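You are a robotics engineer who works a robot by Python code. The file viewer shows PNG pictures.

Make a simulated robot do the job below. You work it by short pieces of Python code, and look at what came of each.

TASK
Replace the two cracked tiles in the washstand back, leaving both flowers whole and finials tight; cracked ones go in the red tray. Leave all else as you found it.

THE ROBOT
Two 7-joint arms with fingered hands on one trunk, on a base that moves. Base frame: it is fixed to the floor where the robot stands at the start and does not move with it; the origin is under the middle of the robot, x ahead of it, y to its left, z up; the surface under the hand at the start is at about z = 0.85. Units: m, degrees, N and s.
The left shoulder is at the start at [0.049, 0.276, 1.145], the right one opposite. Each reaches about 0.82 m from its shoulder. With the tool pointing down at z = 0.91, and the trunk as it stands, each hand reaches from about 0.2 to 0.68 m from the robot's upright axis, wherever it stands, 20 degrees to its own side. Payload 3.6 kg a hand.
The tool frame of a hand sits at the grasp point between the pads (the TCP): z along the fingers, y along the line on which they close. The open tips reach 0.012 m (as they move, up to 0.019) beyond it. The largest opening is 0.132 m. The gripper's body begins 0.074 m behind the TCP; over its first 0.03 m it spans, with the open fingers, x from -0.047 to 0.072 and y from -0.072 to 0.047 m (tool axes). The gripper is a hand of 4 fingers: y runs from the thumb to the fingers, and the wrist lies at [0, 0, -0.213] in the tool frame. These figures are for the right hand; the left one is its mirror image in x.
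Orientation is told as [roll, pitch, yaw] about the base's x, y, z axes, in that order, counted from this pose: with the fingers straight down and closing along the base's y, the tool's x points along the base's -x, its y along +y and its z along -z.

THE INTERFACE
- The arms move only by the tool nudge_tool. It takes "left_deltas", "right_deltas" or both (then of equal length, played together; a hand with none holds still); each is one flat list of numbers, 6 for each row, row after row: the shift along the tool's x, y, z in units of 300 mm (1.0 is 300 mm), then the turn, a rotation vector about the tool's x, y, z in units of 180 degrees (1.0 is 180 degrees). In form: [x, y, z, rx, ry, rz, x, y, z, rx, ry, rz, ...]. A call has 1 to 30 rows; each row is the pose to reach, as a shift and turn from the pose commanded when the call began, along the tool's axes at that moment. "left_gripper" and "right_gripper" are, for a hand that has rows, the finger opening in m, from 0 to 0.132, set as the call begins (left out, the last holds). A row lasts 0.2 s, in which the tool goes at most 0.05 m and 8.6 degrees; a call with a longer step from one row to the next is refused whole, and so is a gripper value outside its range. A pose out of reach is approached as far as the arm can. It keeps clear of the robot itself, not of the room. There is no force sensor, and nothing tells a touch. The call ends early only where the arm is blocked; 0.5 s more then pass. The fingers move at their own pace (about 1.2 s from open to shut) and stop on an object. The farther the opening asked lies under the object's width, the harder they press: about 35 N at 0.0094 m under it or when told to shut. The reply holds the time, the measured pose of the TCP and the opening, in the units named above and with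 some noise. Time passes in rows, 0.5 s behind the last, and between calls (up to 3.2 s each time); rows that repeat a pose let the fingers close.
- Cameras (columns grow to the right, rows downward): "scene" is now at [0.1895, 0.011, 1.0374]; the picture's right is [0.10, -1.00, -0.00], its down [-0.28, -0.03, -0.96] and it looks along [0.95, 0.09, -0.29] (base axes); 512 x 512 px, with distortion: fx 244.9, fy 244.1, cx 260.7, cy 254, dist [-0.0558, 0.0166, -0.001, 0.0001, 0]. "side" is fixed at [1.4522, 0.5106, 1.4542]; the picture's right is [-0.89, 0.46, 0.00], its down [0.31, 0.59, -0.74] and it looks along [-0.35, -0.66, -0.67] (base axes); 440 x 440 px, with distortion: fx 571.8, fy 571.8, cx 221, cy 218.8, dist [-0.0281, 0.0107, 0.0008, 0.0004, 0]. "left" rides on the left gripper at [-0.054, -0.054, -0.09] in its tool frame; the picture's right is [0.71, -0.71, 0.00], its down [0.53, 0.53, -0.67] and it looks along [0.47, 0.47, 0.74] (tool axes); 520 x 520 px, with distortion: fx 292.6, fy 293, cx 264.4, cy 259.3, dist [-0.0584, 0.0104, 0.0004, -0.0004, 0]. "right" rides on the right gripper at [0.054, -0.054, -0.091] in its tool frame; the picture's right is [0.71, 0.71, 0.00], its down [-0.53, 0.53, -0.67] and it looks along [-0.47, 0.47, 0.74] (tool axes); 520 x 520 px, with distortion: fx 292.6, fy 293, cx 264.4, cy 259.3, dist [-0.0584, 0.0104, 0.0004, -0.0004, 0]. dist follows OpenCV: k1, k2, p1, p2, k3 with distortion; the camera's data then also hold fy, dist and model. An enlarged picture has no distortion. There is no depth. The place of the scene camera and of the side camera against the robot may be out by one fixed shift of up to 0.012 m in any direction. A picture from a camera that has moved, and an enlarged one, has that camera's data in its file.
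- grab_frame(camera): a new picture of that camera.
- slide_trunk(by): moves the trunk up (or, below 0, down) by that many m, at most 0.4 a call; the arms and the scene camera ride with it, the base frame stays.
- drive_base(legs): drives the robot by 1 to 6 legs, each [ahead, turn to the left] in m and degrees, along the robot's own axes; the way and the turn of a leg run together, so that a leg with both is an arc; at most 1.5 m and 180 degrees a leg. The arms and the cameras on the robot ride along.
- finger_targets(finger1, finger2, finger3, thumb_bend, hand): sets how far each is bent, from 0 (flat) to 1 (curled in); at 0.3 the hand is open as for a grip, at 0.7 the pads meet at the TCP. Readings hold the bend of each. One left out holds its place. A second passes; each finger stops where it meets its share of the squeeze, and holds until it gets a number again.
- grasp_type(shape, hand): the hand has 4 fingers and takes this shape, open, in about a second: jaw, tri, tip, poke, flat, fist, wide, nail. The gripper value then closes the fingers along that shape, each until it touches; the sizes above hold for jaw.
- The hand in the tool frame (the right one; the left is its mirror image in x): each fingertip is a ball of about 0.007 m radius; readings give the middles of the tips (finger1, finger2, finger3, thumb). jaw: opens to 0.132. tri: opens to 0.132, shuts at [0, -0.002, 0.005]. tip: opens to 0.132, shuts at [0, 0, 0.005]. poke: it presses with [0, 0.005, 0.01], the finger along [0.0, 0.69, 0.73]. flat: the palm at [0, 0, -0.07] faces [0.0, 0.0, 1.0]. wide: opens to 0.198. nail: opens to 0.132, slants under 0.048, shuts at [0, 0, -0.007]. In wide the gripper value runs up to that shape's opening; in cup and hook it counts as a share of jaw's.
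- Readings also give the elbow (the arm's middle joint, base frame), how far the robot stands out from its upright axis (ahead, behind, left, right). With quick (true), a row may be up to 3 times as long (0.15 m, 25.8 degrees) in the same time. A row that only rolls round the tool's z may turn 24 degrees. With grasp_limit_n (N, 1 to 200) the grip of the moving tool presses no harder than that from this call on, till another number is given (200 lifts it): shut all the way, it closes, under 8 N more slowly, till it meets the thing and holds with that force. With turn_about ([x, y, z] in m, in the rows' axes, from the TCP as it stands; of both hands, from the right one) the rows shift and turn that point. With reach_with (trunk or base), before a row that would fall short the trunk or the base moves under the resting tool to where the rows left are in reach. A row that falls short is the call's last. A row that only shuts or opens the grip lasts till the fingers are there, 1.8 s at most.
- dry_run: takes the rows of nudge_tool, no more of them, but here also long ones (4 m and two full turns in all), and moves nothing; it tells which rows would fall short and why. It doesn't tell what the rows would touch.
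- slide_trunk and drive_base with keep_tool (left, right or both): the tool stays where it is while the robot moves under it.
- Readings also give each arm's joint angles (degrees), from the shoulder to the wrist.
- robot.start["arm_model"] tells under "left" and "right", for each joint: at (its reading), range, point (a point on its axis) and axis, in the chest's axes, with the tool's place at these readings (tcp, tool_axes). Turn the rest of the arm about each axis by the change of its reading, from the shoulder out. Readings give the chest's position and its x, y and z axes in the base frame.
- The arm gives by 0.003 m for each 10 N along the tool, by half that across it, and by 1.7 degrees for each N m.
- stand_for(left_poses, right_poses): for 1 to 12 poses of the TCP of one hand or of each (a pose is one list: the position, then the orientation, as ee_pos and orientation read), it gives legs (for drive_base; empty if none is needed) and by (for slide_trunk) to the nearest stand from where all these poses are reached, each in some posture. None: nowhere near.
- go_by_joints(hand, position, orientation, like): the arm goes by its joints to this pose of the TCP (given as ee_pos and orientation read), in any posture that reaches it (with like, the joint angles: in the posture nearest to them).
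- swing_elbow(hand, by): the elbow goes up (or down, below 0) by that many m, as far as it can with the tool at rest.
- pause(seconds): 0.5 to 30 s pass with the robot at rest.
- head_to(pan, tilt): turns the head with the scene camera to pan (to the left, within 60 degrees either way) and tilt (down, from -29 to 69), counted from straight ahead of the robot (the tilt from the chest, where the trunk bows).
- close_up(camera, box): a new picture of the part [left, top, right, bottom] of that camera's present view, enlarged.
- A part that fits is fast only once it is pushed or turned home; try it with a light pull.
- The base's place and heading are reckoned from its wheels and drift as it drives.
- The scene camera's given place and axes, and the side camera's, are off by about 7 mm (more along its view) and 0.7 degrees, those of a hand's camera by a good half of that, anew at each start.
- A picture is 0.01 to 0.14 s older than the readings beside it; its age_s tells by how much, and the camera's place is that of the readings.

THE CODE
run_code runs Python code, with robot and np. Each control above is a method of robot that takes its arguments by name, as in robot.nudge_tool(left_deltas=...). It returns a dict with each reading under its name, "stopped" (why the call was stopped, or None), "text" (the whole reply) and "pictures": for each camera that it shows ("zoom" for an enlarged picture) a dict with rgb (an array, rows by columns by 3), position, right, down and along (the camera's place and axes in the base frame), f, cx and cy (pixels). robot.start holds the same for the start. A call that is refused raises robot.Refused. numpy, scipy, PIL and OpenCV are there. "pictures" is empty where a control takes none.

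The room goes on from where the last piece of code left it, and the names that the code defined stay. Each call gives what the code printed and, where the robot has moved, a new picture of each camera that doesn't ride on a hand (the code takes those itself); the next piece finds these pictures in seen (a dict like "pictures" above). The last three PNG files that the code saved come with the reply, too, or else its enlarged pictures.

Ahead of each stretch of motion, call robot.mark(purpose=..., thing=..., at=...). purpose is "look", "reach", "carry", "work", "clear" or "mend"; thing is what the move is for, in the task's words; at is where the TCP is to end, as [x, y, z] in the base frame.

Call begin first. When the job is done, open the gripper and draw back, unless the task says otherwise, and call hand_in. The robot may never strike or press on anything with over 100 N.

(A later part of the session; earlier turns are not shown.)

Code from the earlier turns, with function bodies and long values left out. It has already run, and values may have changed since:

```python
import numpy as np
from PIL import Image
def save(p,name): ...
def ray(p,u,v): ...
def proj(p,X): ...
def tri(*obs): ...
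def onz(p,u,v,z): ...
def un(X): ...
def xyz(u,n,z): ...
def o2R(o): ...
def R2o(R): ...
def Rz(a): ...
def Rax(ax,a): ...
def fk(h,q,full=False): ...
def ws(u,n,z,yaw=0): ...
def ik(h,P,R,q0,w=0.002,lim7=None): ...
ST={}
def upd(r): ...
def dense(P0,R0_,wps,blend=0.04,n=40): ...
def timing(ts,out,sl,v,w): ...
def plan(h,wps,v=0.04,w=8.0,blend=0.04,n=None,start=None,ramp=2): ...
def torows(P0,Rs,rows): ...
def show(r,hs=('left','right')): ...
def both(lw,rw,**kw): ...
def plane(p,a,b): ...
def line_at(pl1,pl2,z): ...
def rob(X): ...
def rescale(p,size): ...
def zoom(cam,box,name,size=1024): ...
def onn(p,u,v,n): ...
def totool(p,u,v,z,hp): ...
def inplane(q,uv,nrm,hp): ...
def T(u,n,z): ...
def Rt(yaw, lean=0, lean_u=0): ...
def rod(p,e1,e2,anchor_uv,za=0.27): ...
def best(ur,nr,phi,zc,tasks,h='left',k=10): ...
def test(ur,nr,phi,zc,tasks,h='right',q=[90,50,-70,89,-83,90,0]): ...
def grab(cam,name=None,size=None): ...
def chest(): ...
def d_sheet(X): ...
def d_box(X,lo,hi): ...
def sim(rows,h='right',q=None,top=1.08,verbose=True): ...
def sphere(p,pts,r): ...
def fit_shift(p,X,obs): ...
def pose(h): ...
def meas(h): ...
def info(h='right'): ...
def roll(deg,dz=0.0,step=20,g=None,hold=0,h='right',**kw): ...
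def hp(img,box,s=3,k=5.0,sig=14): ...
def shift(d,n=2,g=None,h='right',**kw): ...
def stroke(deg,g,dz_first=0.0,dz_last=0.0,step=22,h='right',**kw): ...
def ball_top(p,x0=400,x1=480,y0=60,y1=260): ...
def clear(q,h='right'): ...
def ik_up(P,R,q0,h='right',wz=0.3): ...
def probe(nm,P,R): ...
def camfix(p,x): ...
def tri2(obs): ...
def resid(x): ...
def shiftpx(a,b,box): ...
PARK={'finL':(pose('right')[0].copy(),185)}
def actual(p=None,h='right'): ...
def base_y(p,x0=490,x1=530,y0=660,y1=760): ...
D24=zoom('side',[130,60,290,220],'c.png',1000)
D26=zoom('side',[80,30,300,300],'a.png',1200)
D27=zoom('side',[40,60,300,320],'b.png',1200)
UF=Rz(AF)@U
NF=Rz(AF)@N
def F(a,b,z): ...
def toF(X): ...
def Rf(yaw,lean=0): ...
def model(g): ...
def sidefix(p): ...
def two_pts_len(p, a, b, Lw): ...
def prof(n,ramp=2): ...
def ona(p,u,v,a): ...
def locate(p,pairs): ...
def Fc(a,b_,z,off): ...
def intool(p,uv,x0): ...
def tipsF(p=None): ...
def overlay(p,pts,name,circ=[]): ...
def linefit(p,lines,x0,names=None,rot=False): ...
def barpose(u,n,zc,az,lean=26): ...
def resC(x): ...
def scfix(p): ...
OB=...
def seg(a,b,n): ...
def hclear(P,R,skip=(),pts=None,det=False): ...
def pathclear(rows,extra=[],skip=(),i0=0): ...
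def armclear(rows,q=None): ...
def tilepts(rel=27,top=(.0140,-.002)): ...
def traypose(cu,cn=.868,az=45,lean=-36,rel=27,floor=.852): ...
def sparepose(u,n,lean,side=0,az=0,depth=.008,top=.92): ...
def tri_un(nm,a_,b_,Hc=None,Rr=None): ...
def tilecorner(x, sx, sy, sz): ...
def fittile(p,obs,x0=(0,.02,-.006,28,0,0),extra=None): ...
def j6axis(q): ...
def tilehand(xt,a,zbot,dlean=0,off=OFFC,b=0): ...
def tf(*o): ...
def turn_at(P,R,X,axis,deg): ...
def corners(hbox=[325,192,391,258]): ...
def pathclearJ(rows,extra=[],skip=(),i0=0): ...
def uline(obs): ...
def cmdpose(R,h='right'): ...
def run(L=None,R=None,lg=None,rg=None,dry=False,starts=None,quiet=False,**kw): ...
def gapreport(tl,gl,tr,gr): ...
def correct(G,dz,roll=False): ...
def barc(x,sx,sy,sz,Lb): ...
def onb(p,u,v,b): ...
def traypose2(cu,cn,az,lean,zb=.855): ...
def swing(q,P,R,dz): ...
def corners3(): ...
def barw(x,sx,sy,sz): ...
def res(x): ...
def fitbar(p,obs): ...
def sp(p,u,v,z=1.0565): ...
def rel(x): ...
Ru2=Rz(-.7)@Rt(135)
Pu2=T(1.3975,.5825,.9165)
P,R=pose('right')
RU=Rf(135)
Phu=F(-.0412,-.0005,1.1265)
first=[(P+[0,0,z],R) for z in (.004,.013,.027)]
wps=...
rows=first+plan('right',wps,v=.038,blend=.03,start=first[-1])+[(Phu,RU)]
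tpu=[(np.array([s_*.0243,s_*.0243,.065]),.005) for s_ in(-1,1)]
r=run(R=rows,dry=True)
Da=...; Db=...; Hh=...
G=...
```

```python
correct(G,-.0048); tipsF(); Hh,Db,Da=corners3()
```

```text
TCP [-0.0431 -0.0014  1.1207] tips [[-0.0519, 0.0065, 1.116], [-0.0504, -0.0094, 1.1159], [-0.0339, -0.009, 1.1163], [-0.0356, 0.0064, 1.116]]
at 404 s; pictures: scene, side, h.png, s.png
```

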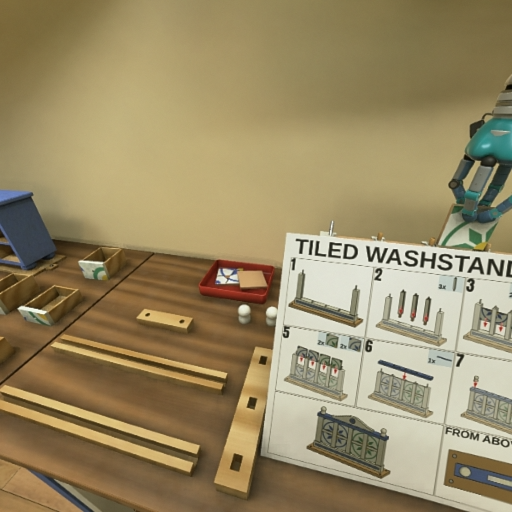

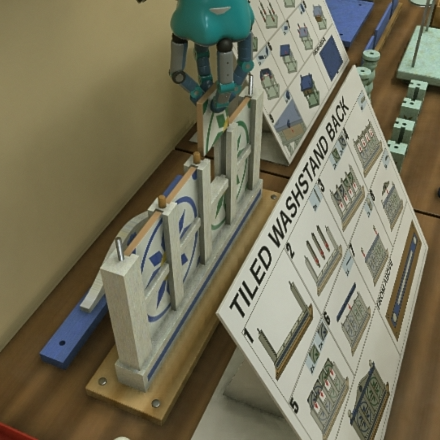

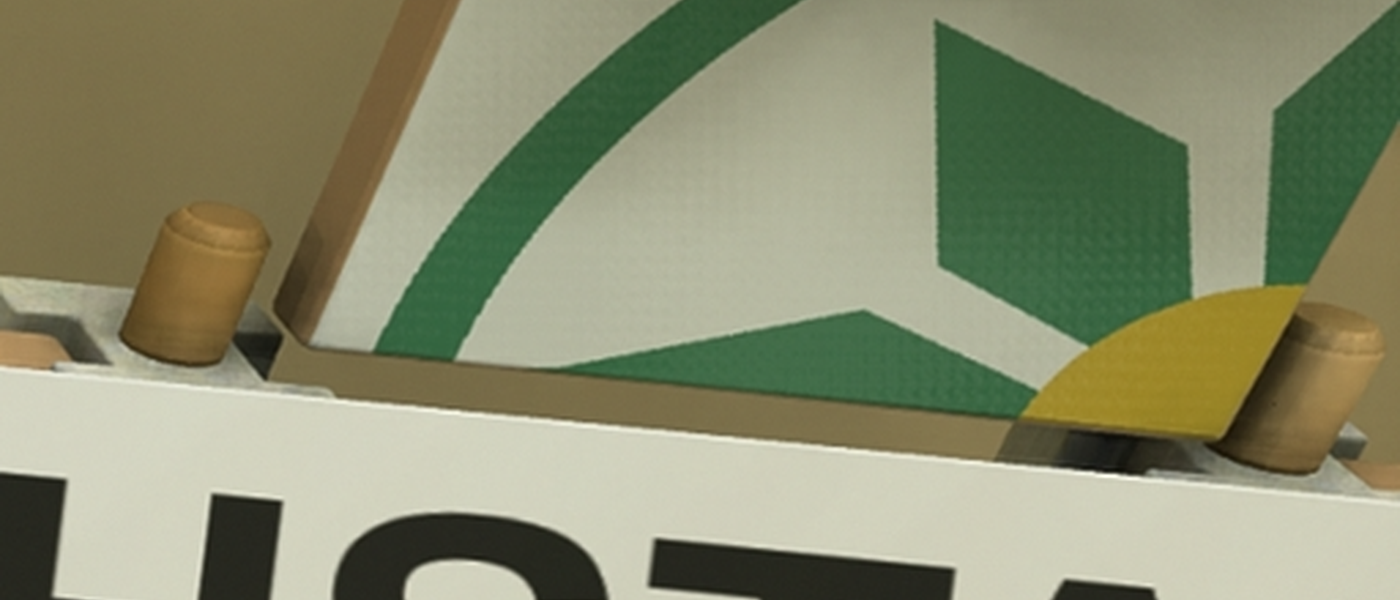

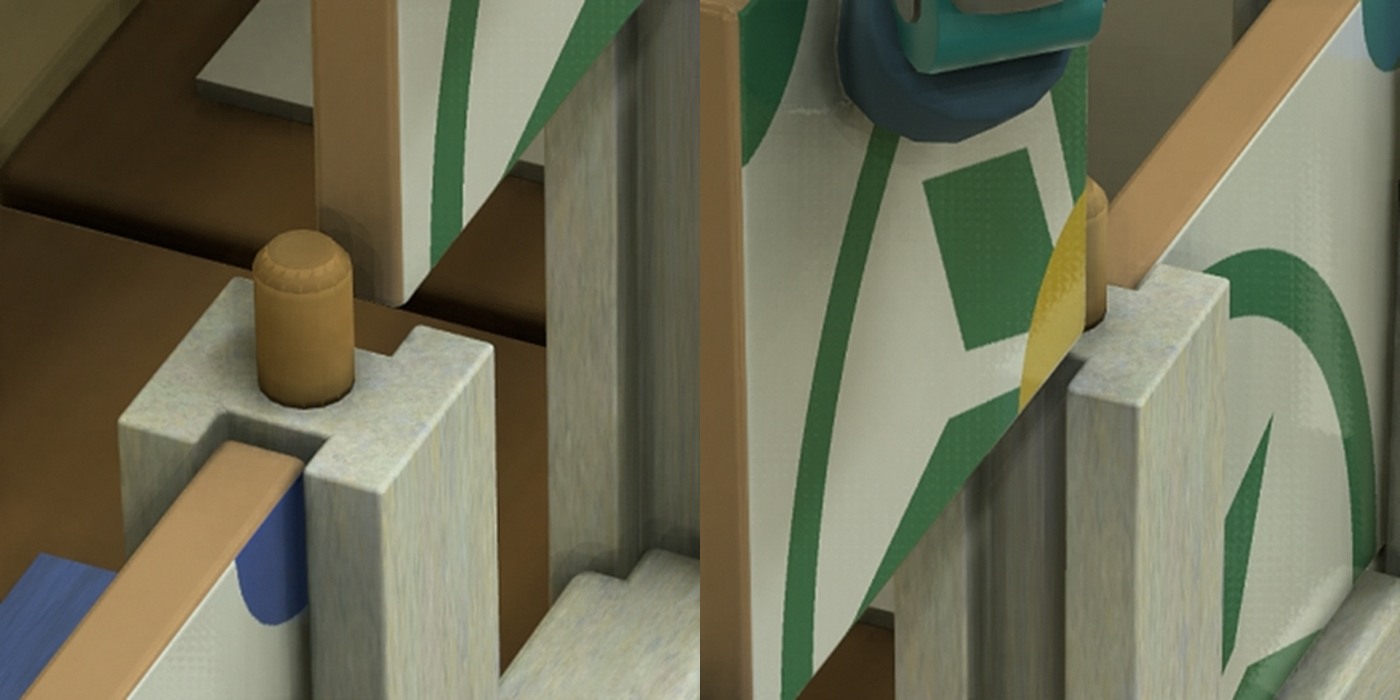

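```python
G=gapreport([(Hh,309,797),(Db,404,305)],[(Hh,269,834),(Db,392,356)],[(Hh,1222,890),(Da,385,331)],[(Hh,1210,926),(Da,388,361)])
```

```text
left [-0.0067 -0.0058  1.0606] d [-1.6 -0.4  4.1] right [-0.075  -0.0061  1.0604] d [0.5 0.1 3.4]
move a 0.6 b 1.2 yaw -0.44 (left higher by 0.64 deg) play 2.1
at 404 s; pictures: none, as the robot has not moved
```

```python
correct((.0003,.0009,-.3,0,G[4]),-.0016); tipsF(); Hh,Db,Da=corners3()
```

```text
TCP [-0.0412 -0.0014  1.1189] tips [[-0.0501, 0.0063, 1.1142], [-0.0484, -0.0095, 1.1141], [-0.0332, -0.0084, 1.1146], [-0.0338, 0.0065, 1.1142]]
at 405 s; pictures: scene, side, h.png, s.png
```

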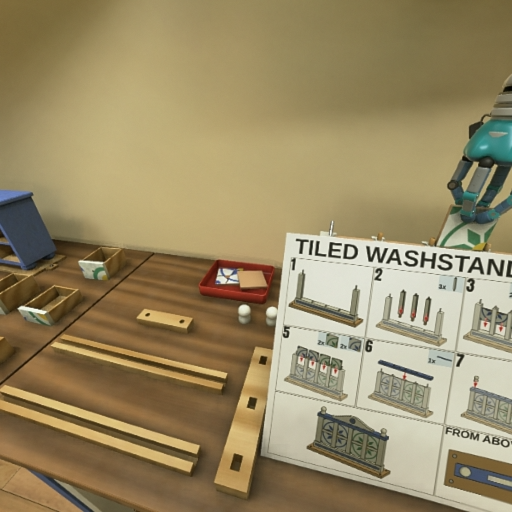

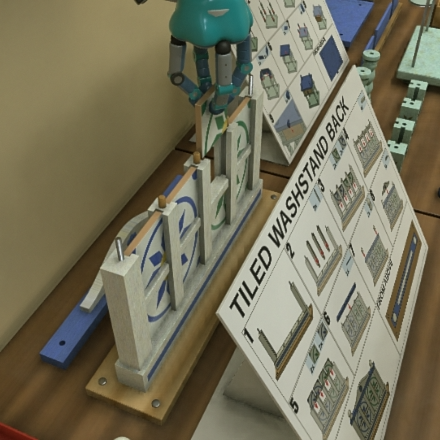

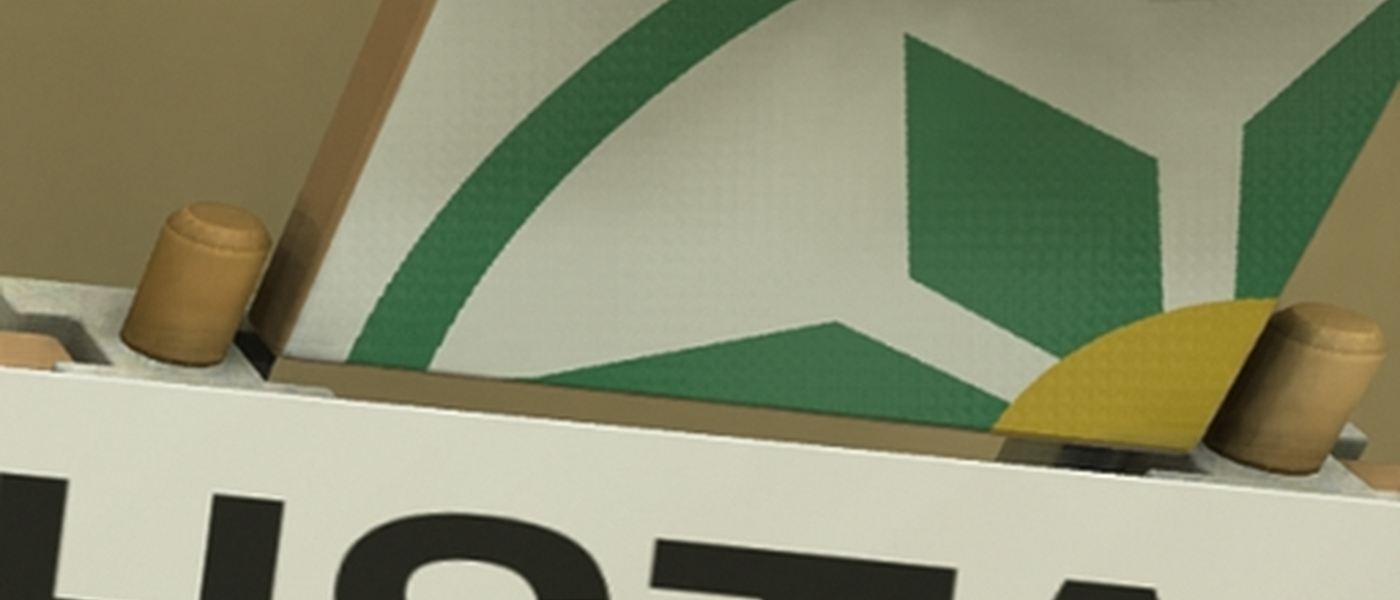

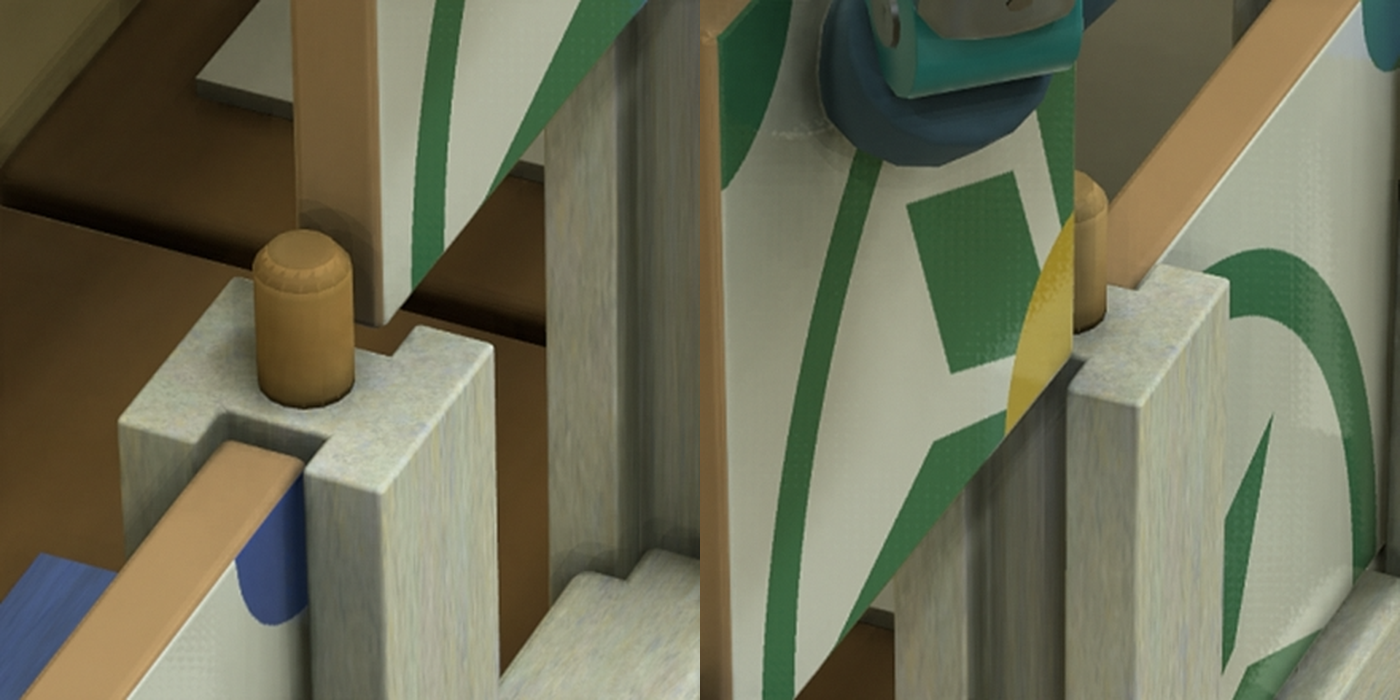

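```python
G=gapreport([(Hh,282,808),(Db,384,325)],[(Hh,271,834),(Db,392,356)],[(Hh,1191,902),(Da,373,350)],[(Hh,1212,926),(Da,388,361)])
print(ST['right_joint angles'])
P,R=pose('right'); c0,Rc=chest(); q0=np.array(ST['right_joint angles'])
qa=ik('right',Rc.T@(P-c0),Rc.T@R,q0)[0]
for nm,d in [('down',np.array([0,0,-.005])),('a+',.005*UF),('b+',.005*NF)]: print(nm,(ik('right',Rc.T@(P+d-c0),Rc.T@R,qa)[0]-qa).round(2))
```

```text
left [-0.0058 -0.0044  1.0587] d [-0.6  0.9  2.3] right [-0.0738 -0.0054  1.0588] d [1.8 0.7 1.8]
move a -0.6 b 0.2 yaw 0.18 (left higher by 0.38 deg) play 2.3
[30.1, 110.6, -53.9, 119.5, -82.7, 60.2, 23.3]
down [-0.32 -0.57 -0.28 -0.16 -0.72 -0.41  0.29]
a+ [ 0.44 -0.9   0.38 -0.06 -0.51  0.89  0.89]
b+ [ 0.18 -0.53  0.1  -1.17  0.23  0.5  -0.78]
at 405 s; pictures: none, as the robot has not moved
```

```python
P,R=pose('right'); P1=P-.0002*UF
run(R=[(P1+[0,0,-z],R) for z in (.002,.0045,.0065)],quiet=True); tipsF(); Hh,Db,Da=corners3(); A33=zoom('right',[130,90,400,360],'a.png',900)
```

```text
TCP [-0.0426 -0.0013  1.1123] tips [[-0.0515, 0.0064, 1.1075], [-0.0499, -0.0094, 1.1075], [-0.0346, -0.0083, 1.108], [-0.0356, 0.0062, 1.1098]]
at 406 s; pictures: scene, side, h.png, s.png, a.png
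```

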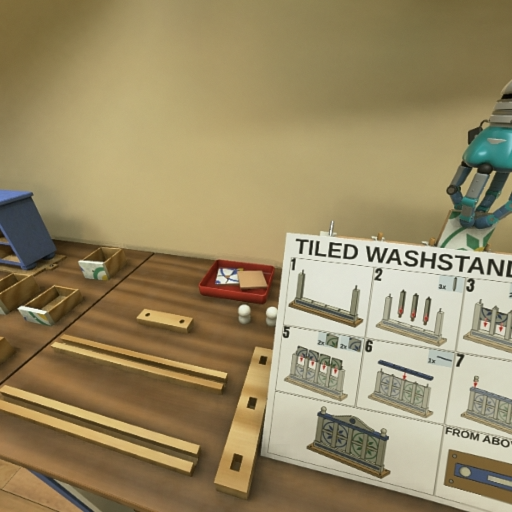

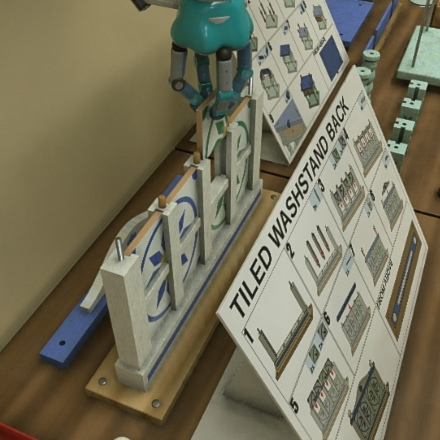

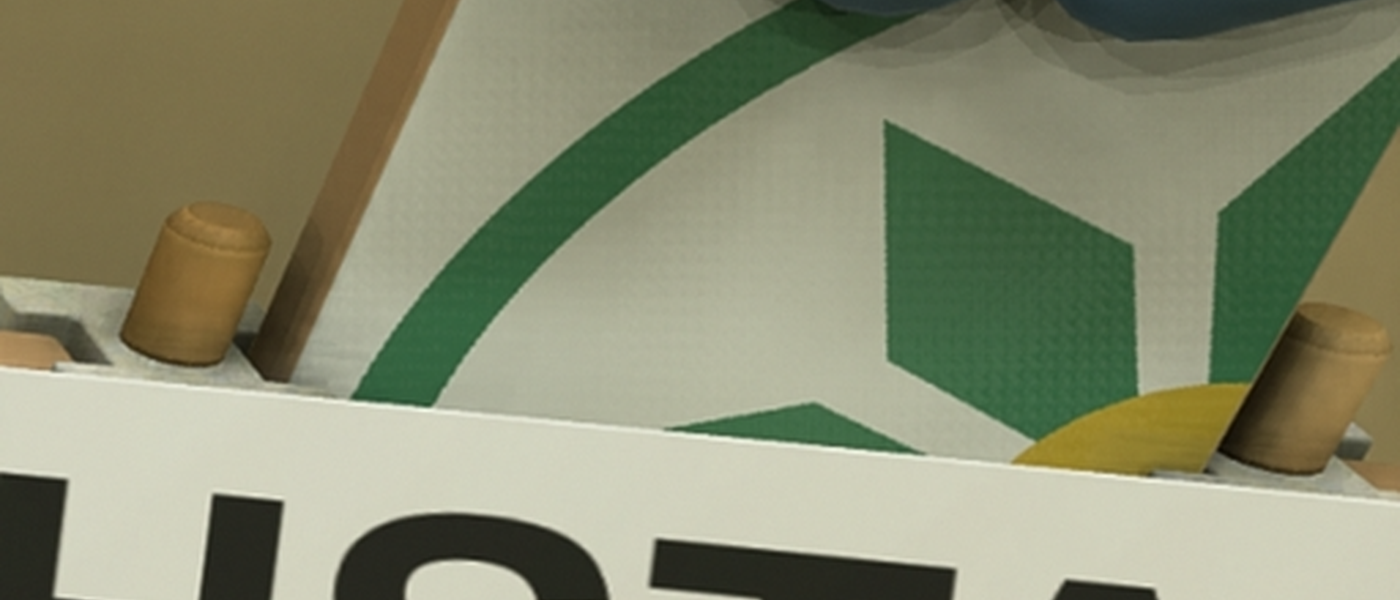

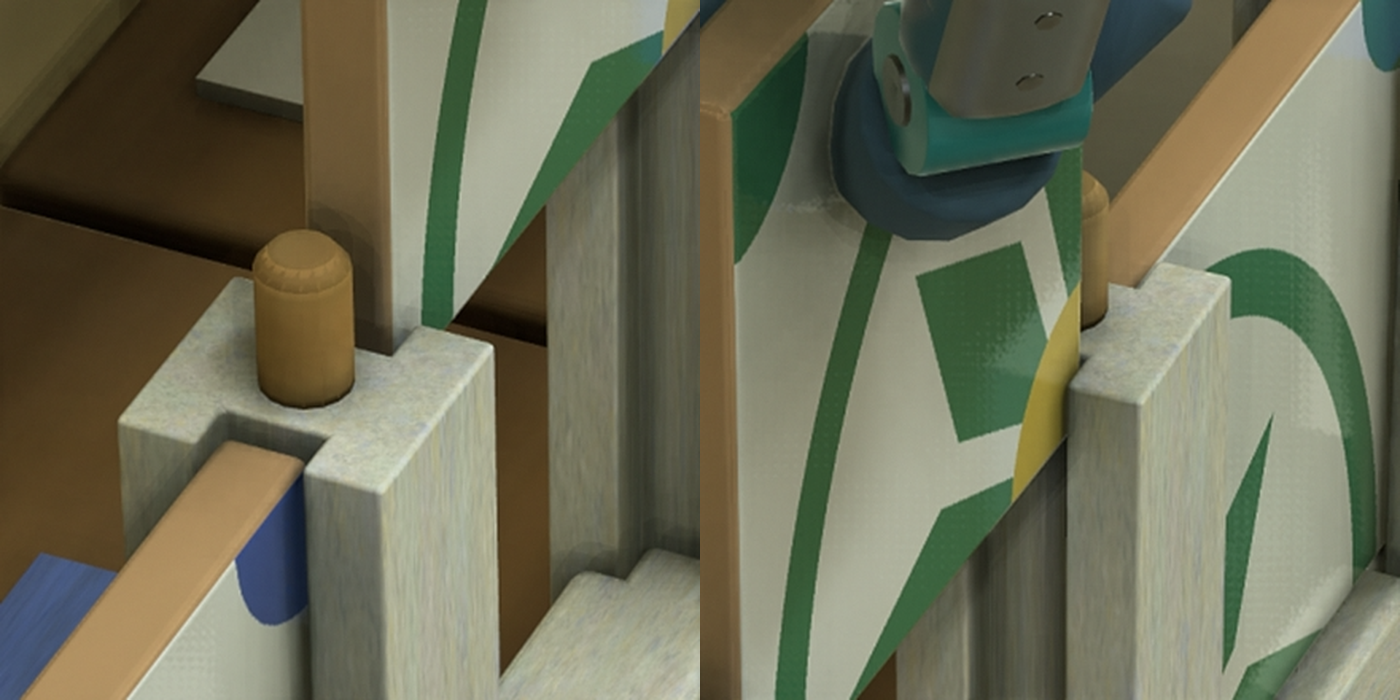

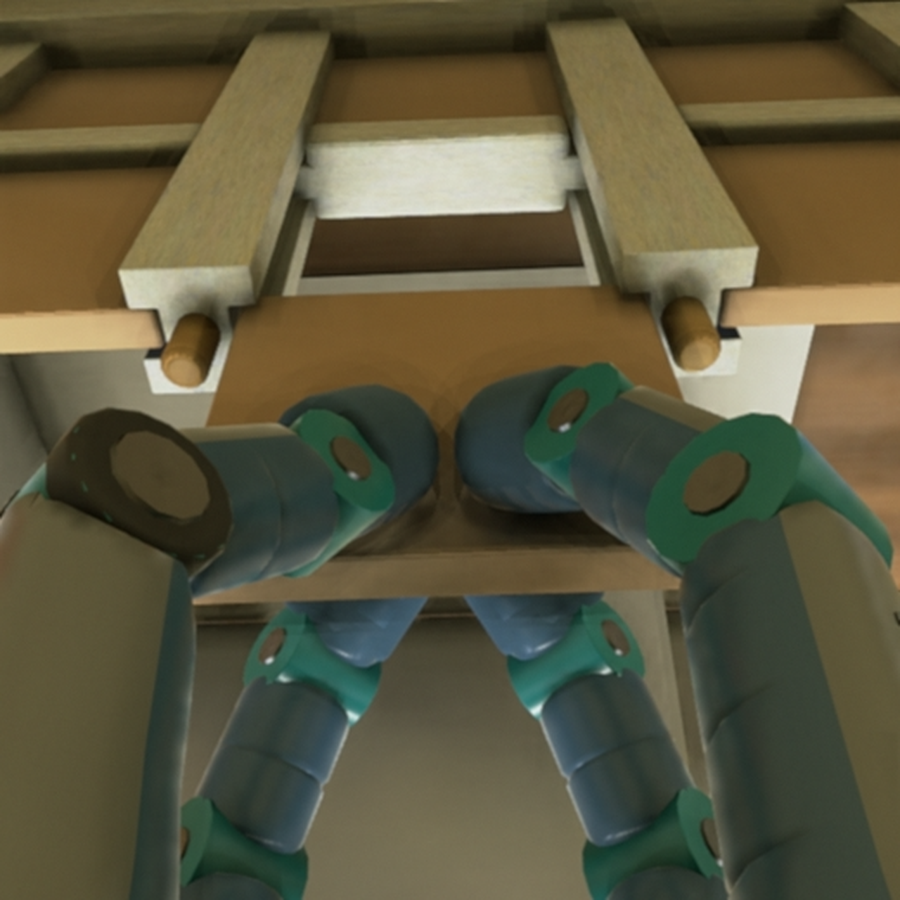

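```python
P,R=pose('right'); print(toF(P)); Pe=P+.0007*UF+.0003*NF; Pe[2]=1.0495
rows=plan('right',[(Pe,R)],v=.015); run(R=rows,quiet=True); tipsF()
Hh,Db,Da=corners3(); A34=zoom('right',[100,60,430,390],'a.png',900)
```

```text
[-0.0428 -0.0003  1.1136]
TCP [-0.0414  0.0003  1.0482] tips [[-0.0503, 0.0081, 1.0434], [-0.0486, -0.0078, 1.0433], [-0.0333, -0.0075, 1.0424], [-0.0344, 0.0079, 1.0457]]
at 407 s; pictures: scene, side, h.png, s.png, a.png
```

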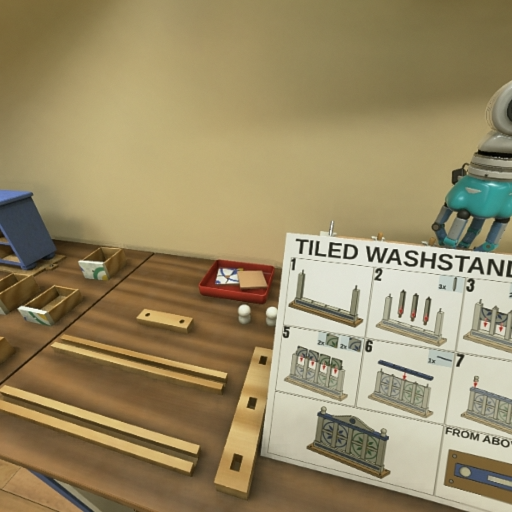

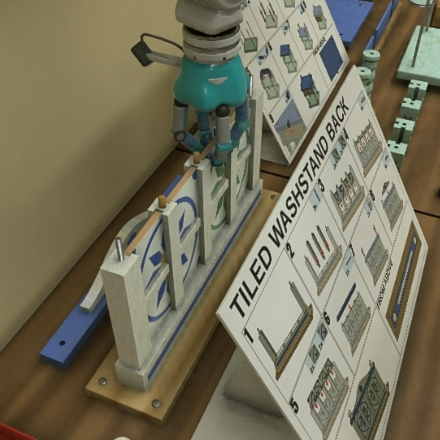

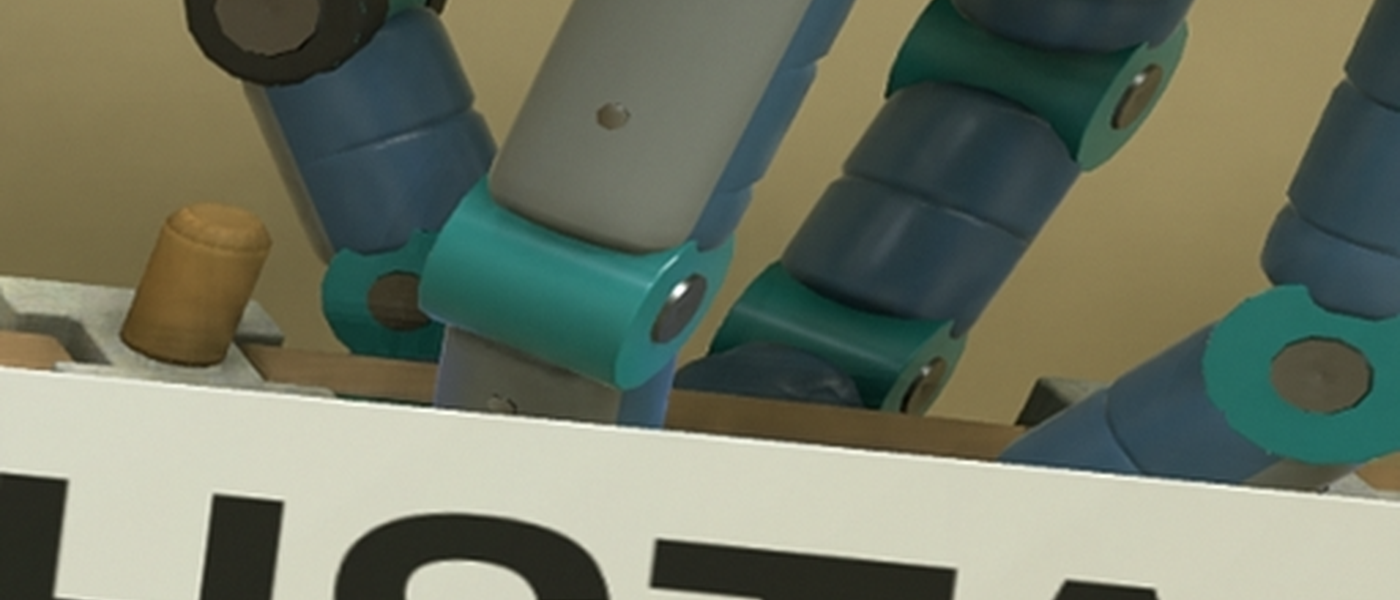

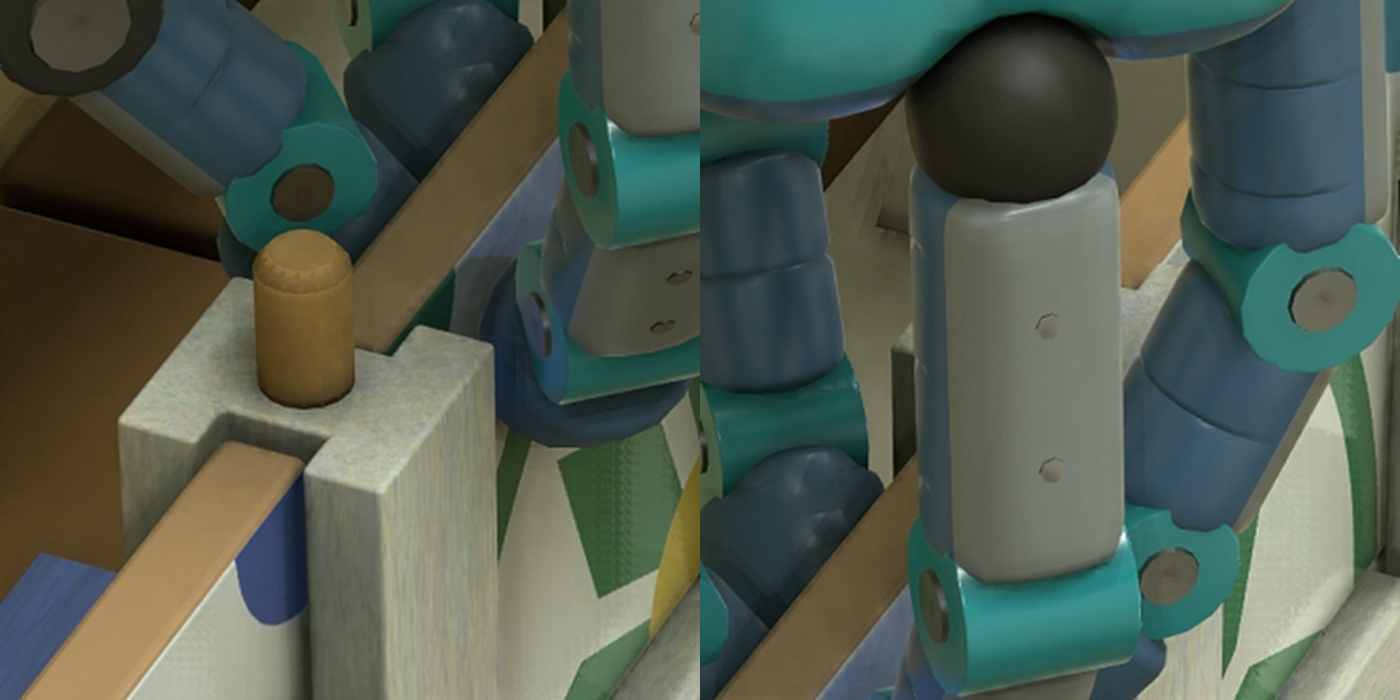

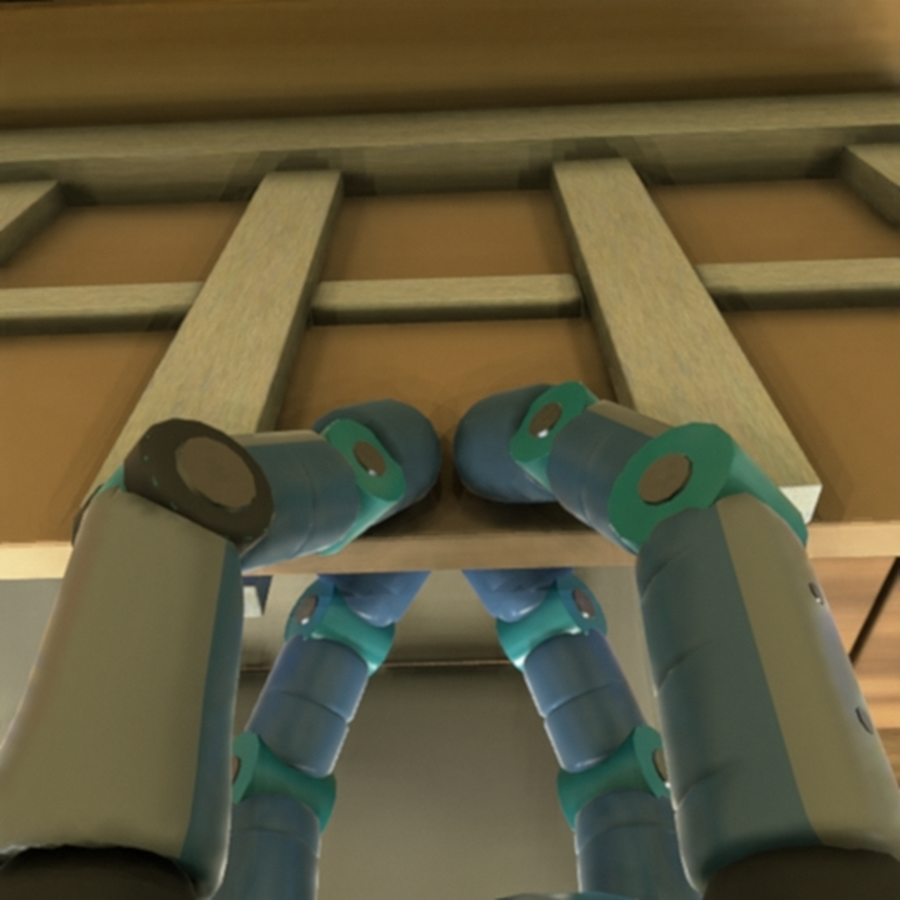

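```python
P,R=pose('right')
run(R=[(P+[0,0,-z],R) for z in (.0015,.0024)],quiet=True)
robot.mark(purpose='clear',thing='upper green tile',at=[float(x) for x in P+[0,0,.07]])
P,R=pose('right')
run(R=[(P,R)],rg=.040,quiet=True); print(ST['right_opening']); tipsF()
Hh,Db,Da=corners3(); A35=zoom('right',[100,60,430,390],'a.png',900)
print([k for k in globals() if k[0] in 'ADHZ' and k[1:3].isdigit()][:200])
```

```text
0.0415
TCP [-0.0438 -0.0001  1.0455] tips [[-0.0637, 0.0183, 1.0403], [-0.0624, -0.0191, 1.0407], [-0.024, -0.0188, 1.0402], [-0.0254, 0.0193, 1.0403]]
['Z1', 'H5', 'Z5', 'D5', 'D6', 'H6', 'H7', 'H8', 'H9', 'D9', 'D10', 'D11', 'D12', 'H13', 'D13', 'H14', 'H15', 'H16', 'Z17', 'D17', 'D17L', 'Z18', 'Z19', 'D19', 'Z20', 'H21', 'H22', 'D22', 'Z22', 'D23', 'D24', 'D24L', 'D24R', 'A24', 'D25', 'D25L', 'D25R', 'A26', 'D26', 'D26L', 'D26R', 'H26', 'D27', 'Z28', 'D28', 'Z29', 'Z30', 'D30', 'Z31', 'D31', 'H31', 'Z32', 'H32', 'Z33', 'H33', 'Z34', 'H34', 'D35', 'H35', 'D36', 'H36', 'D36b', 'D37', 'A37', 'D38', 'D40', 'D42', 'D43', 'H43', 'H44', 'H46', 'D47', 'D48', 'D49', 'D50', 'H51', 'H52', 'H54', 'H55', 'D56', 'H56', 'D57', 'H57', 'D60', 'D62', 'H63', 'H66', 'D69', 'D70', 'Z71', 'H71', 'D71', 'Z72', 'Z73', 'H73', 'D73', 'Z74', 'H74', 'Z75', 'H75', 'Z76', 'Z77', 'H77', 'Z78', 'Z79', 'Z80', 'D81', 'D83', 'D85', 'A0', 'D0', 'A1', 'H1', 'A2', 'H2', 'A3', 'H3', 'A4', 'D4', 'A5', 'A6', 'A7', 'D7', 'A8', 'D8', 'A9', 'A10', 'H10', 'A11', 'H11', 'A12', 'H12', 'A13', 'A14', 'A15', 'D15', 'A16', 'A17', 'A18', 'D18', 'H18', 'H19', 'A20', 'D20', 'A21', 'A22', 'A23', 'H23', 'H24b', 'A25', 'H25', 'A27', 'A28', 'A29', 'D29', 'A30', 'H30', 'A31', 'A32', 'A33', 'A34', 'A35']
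at 410 s; pictures: scene, side, h.png, s.png, a.png
```

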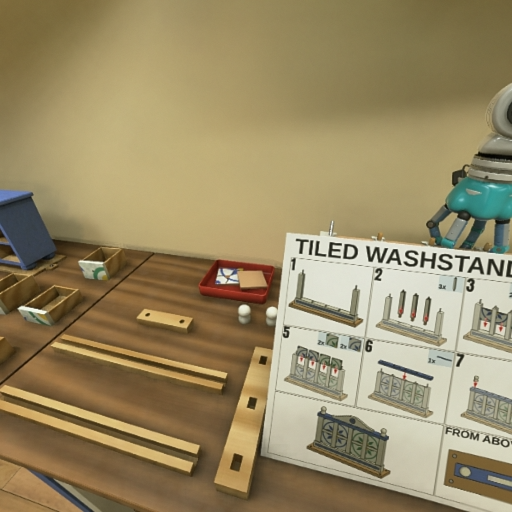

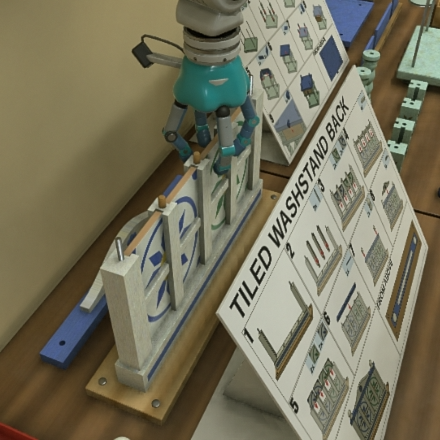

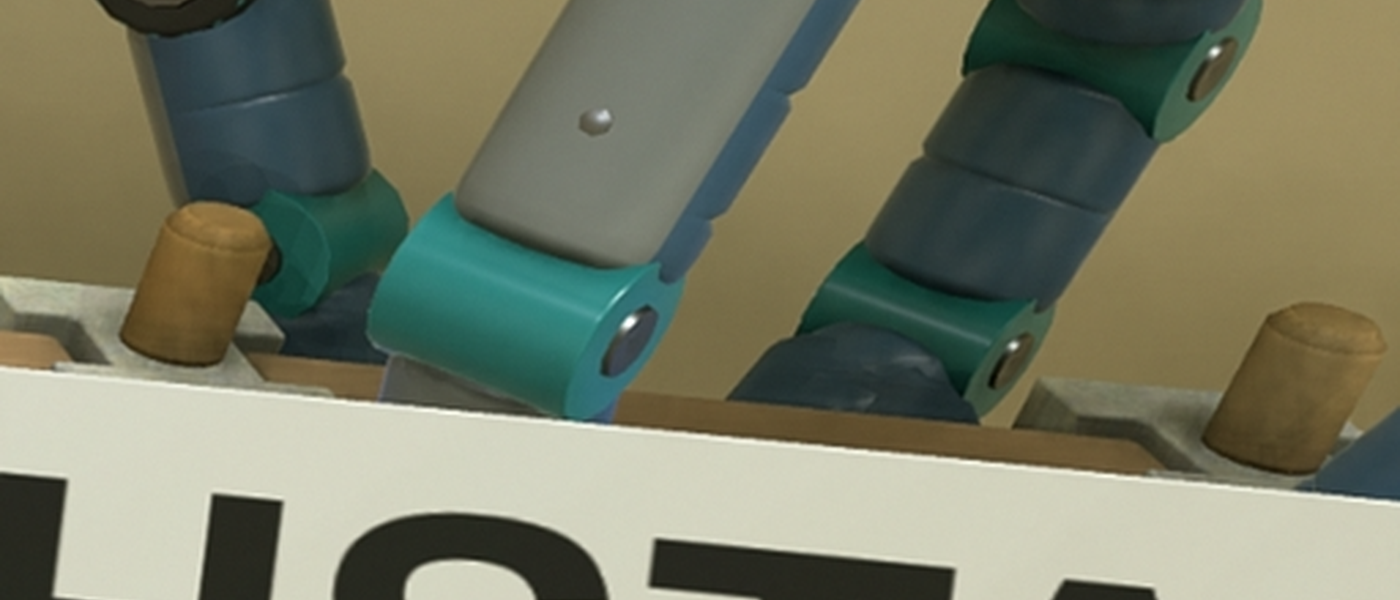

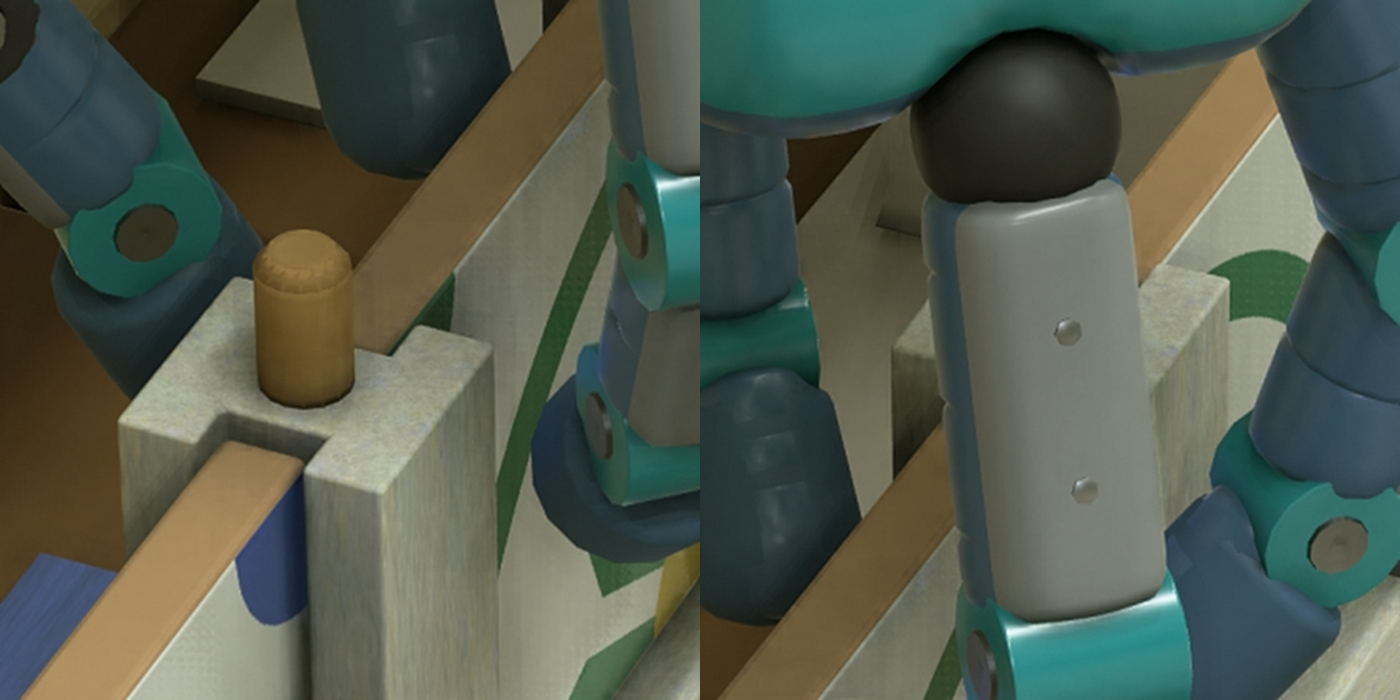

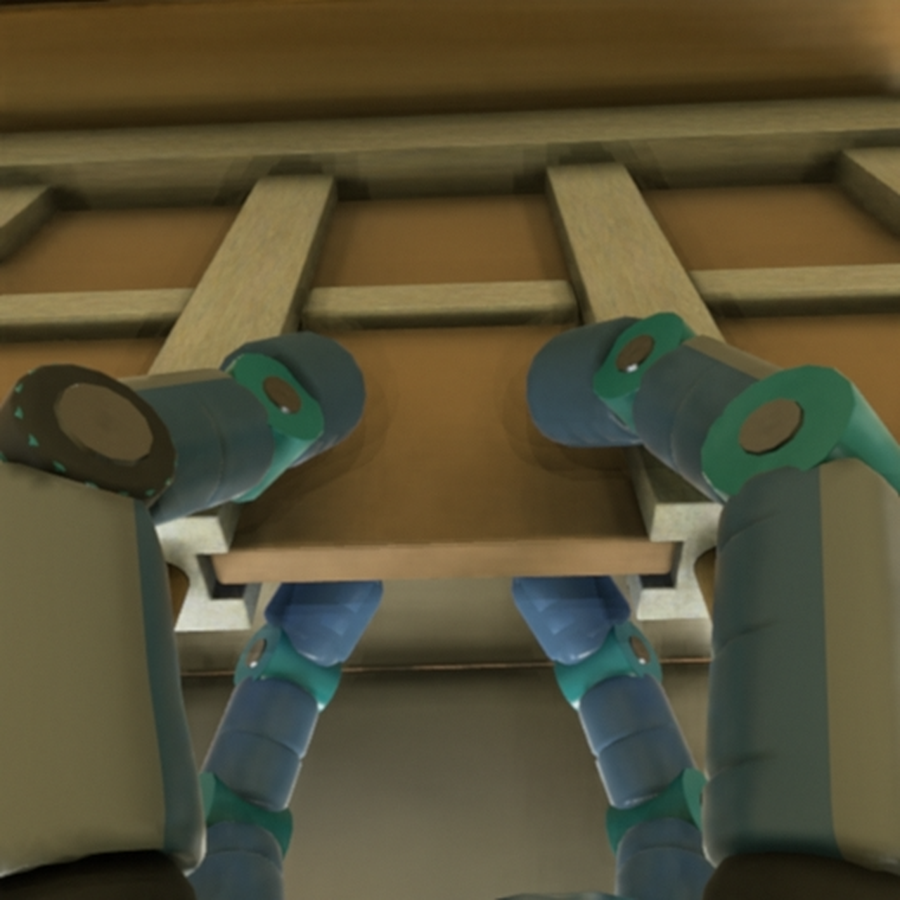

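```python
Image.fromarray(D24['rgb']).save('a.png'); Image.fromarray(D26['rgb']).save('b.png'); Image.fromarray(D27['rgb']).save('c.png')
P,R=pose('right'); Pr,RRail=PARK['rail']; print(un(Pr))
first=[(P+[0,0,z]+.001*UF,R) for z in (.006,.02)]
wps=[(P+[0,0,.065]+.001*UF,R),(T(.975,.875,1.10),Rt(70)),(T(.985,.886,1.03),RRail),(Pr+[0,0,.065],RRail)]
rows=first+plan('right',wps,v=.038,w=8,blend=.03,start=first[-1])
print(len(rows),armclear(rows+[(Pr,RRail)]),pathclearJ(rows,i0=4,skip=('rail',))); q=sim(rows+[(Pr,RRail)]); r=run(R=rows,dry=True)
```

```text
[0.985 0.886 0.86 ]
19 ((0.066, 19), np.float64(0.0), array([ 31.,  60., -60.,  56., -97.,  55.,  89.])) {'frame': (0.01, 7), 'wall': (0.022, 15)}
end q [ 31.  60. -60.  56. -97.  55.  89.] elbow [0.8468 0.6949 1.2408] {'reach': (-0.0, 19), 'ang': (-0.0, 19), 'jmargin': (26.987, 3), 'fore-wall': (0.026, 19), 'fore-frame': (0.002, 19), 'hand-wall': (0.03, 15), 'cam-wall': (0.032, 10)}
19 rows: every row is in reach
at 410 s; pictures: scene, side, a.png, b.png, c.png
```

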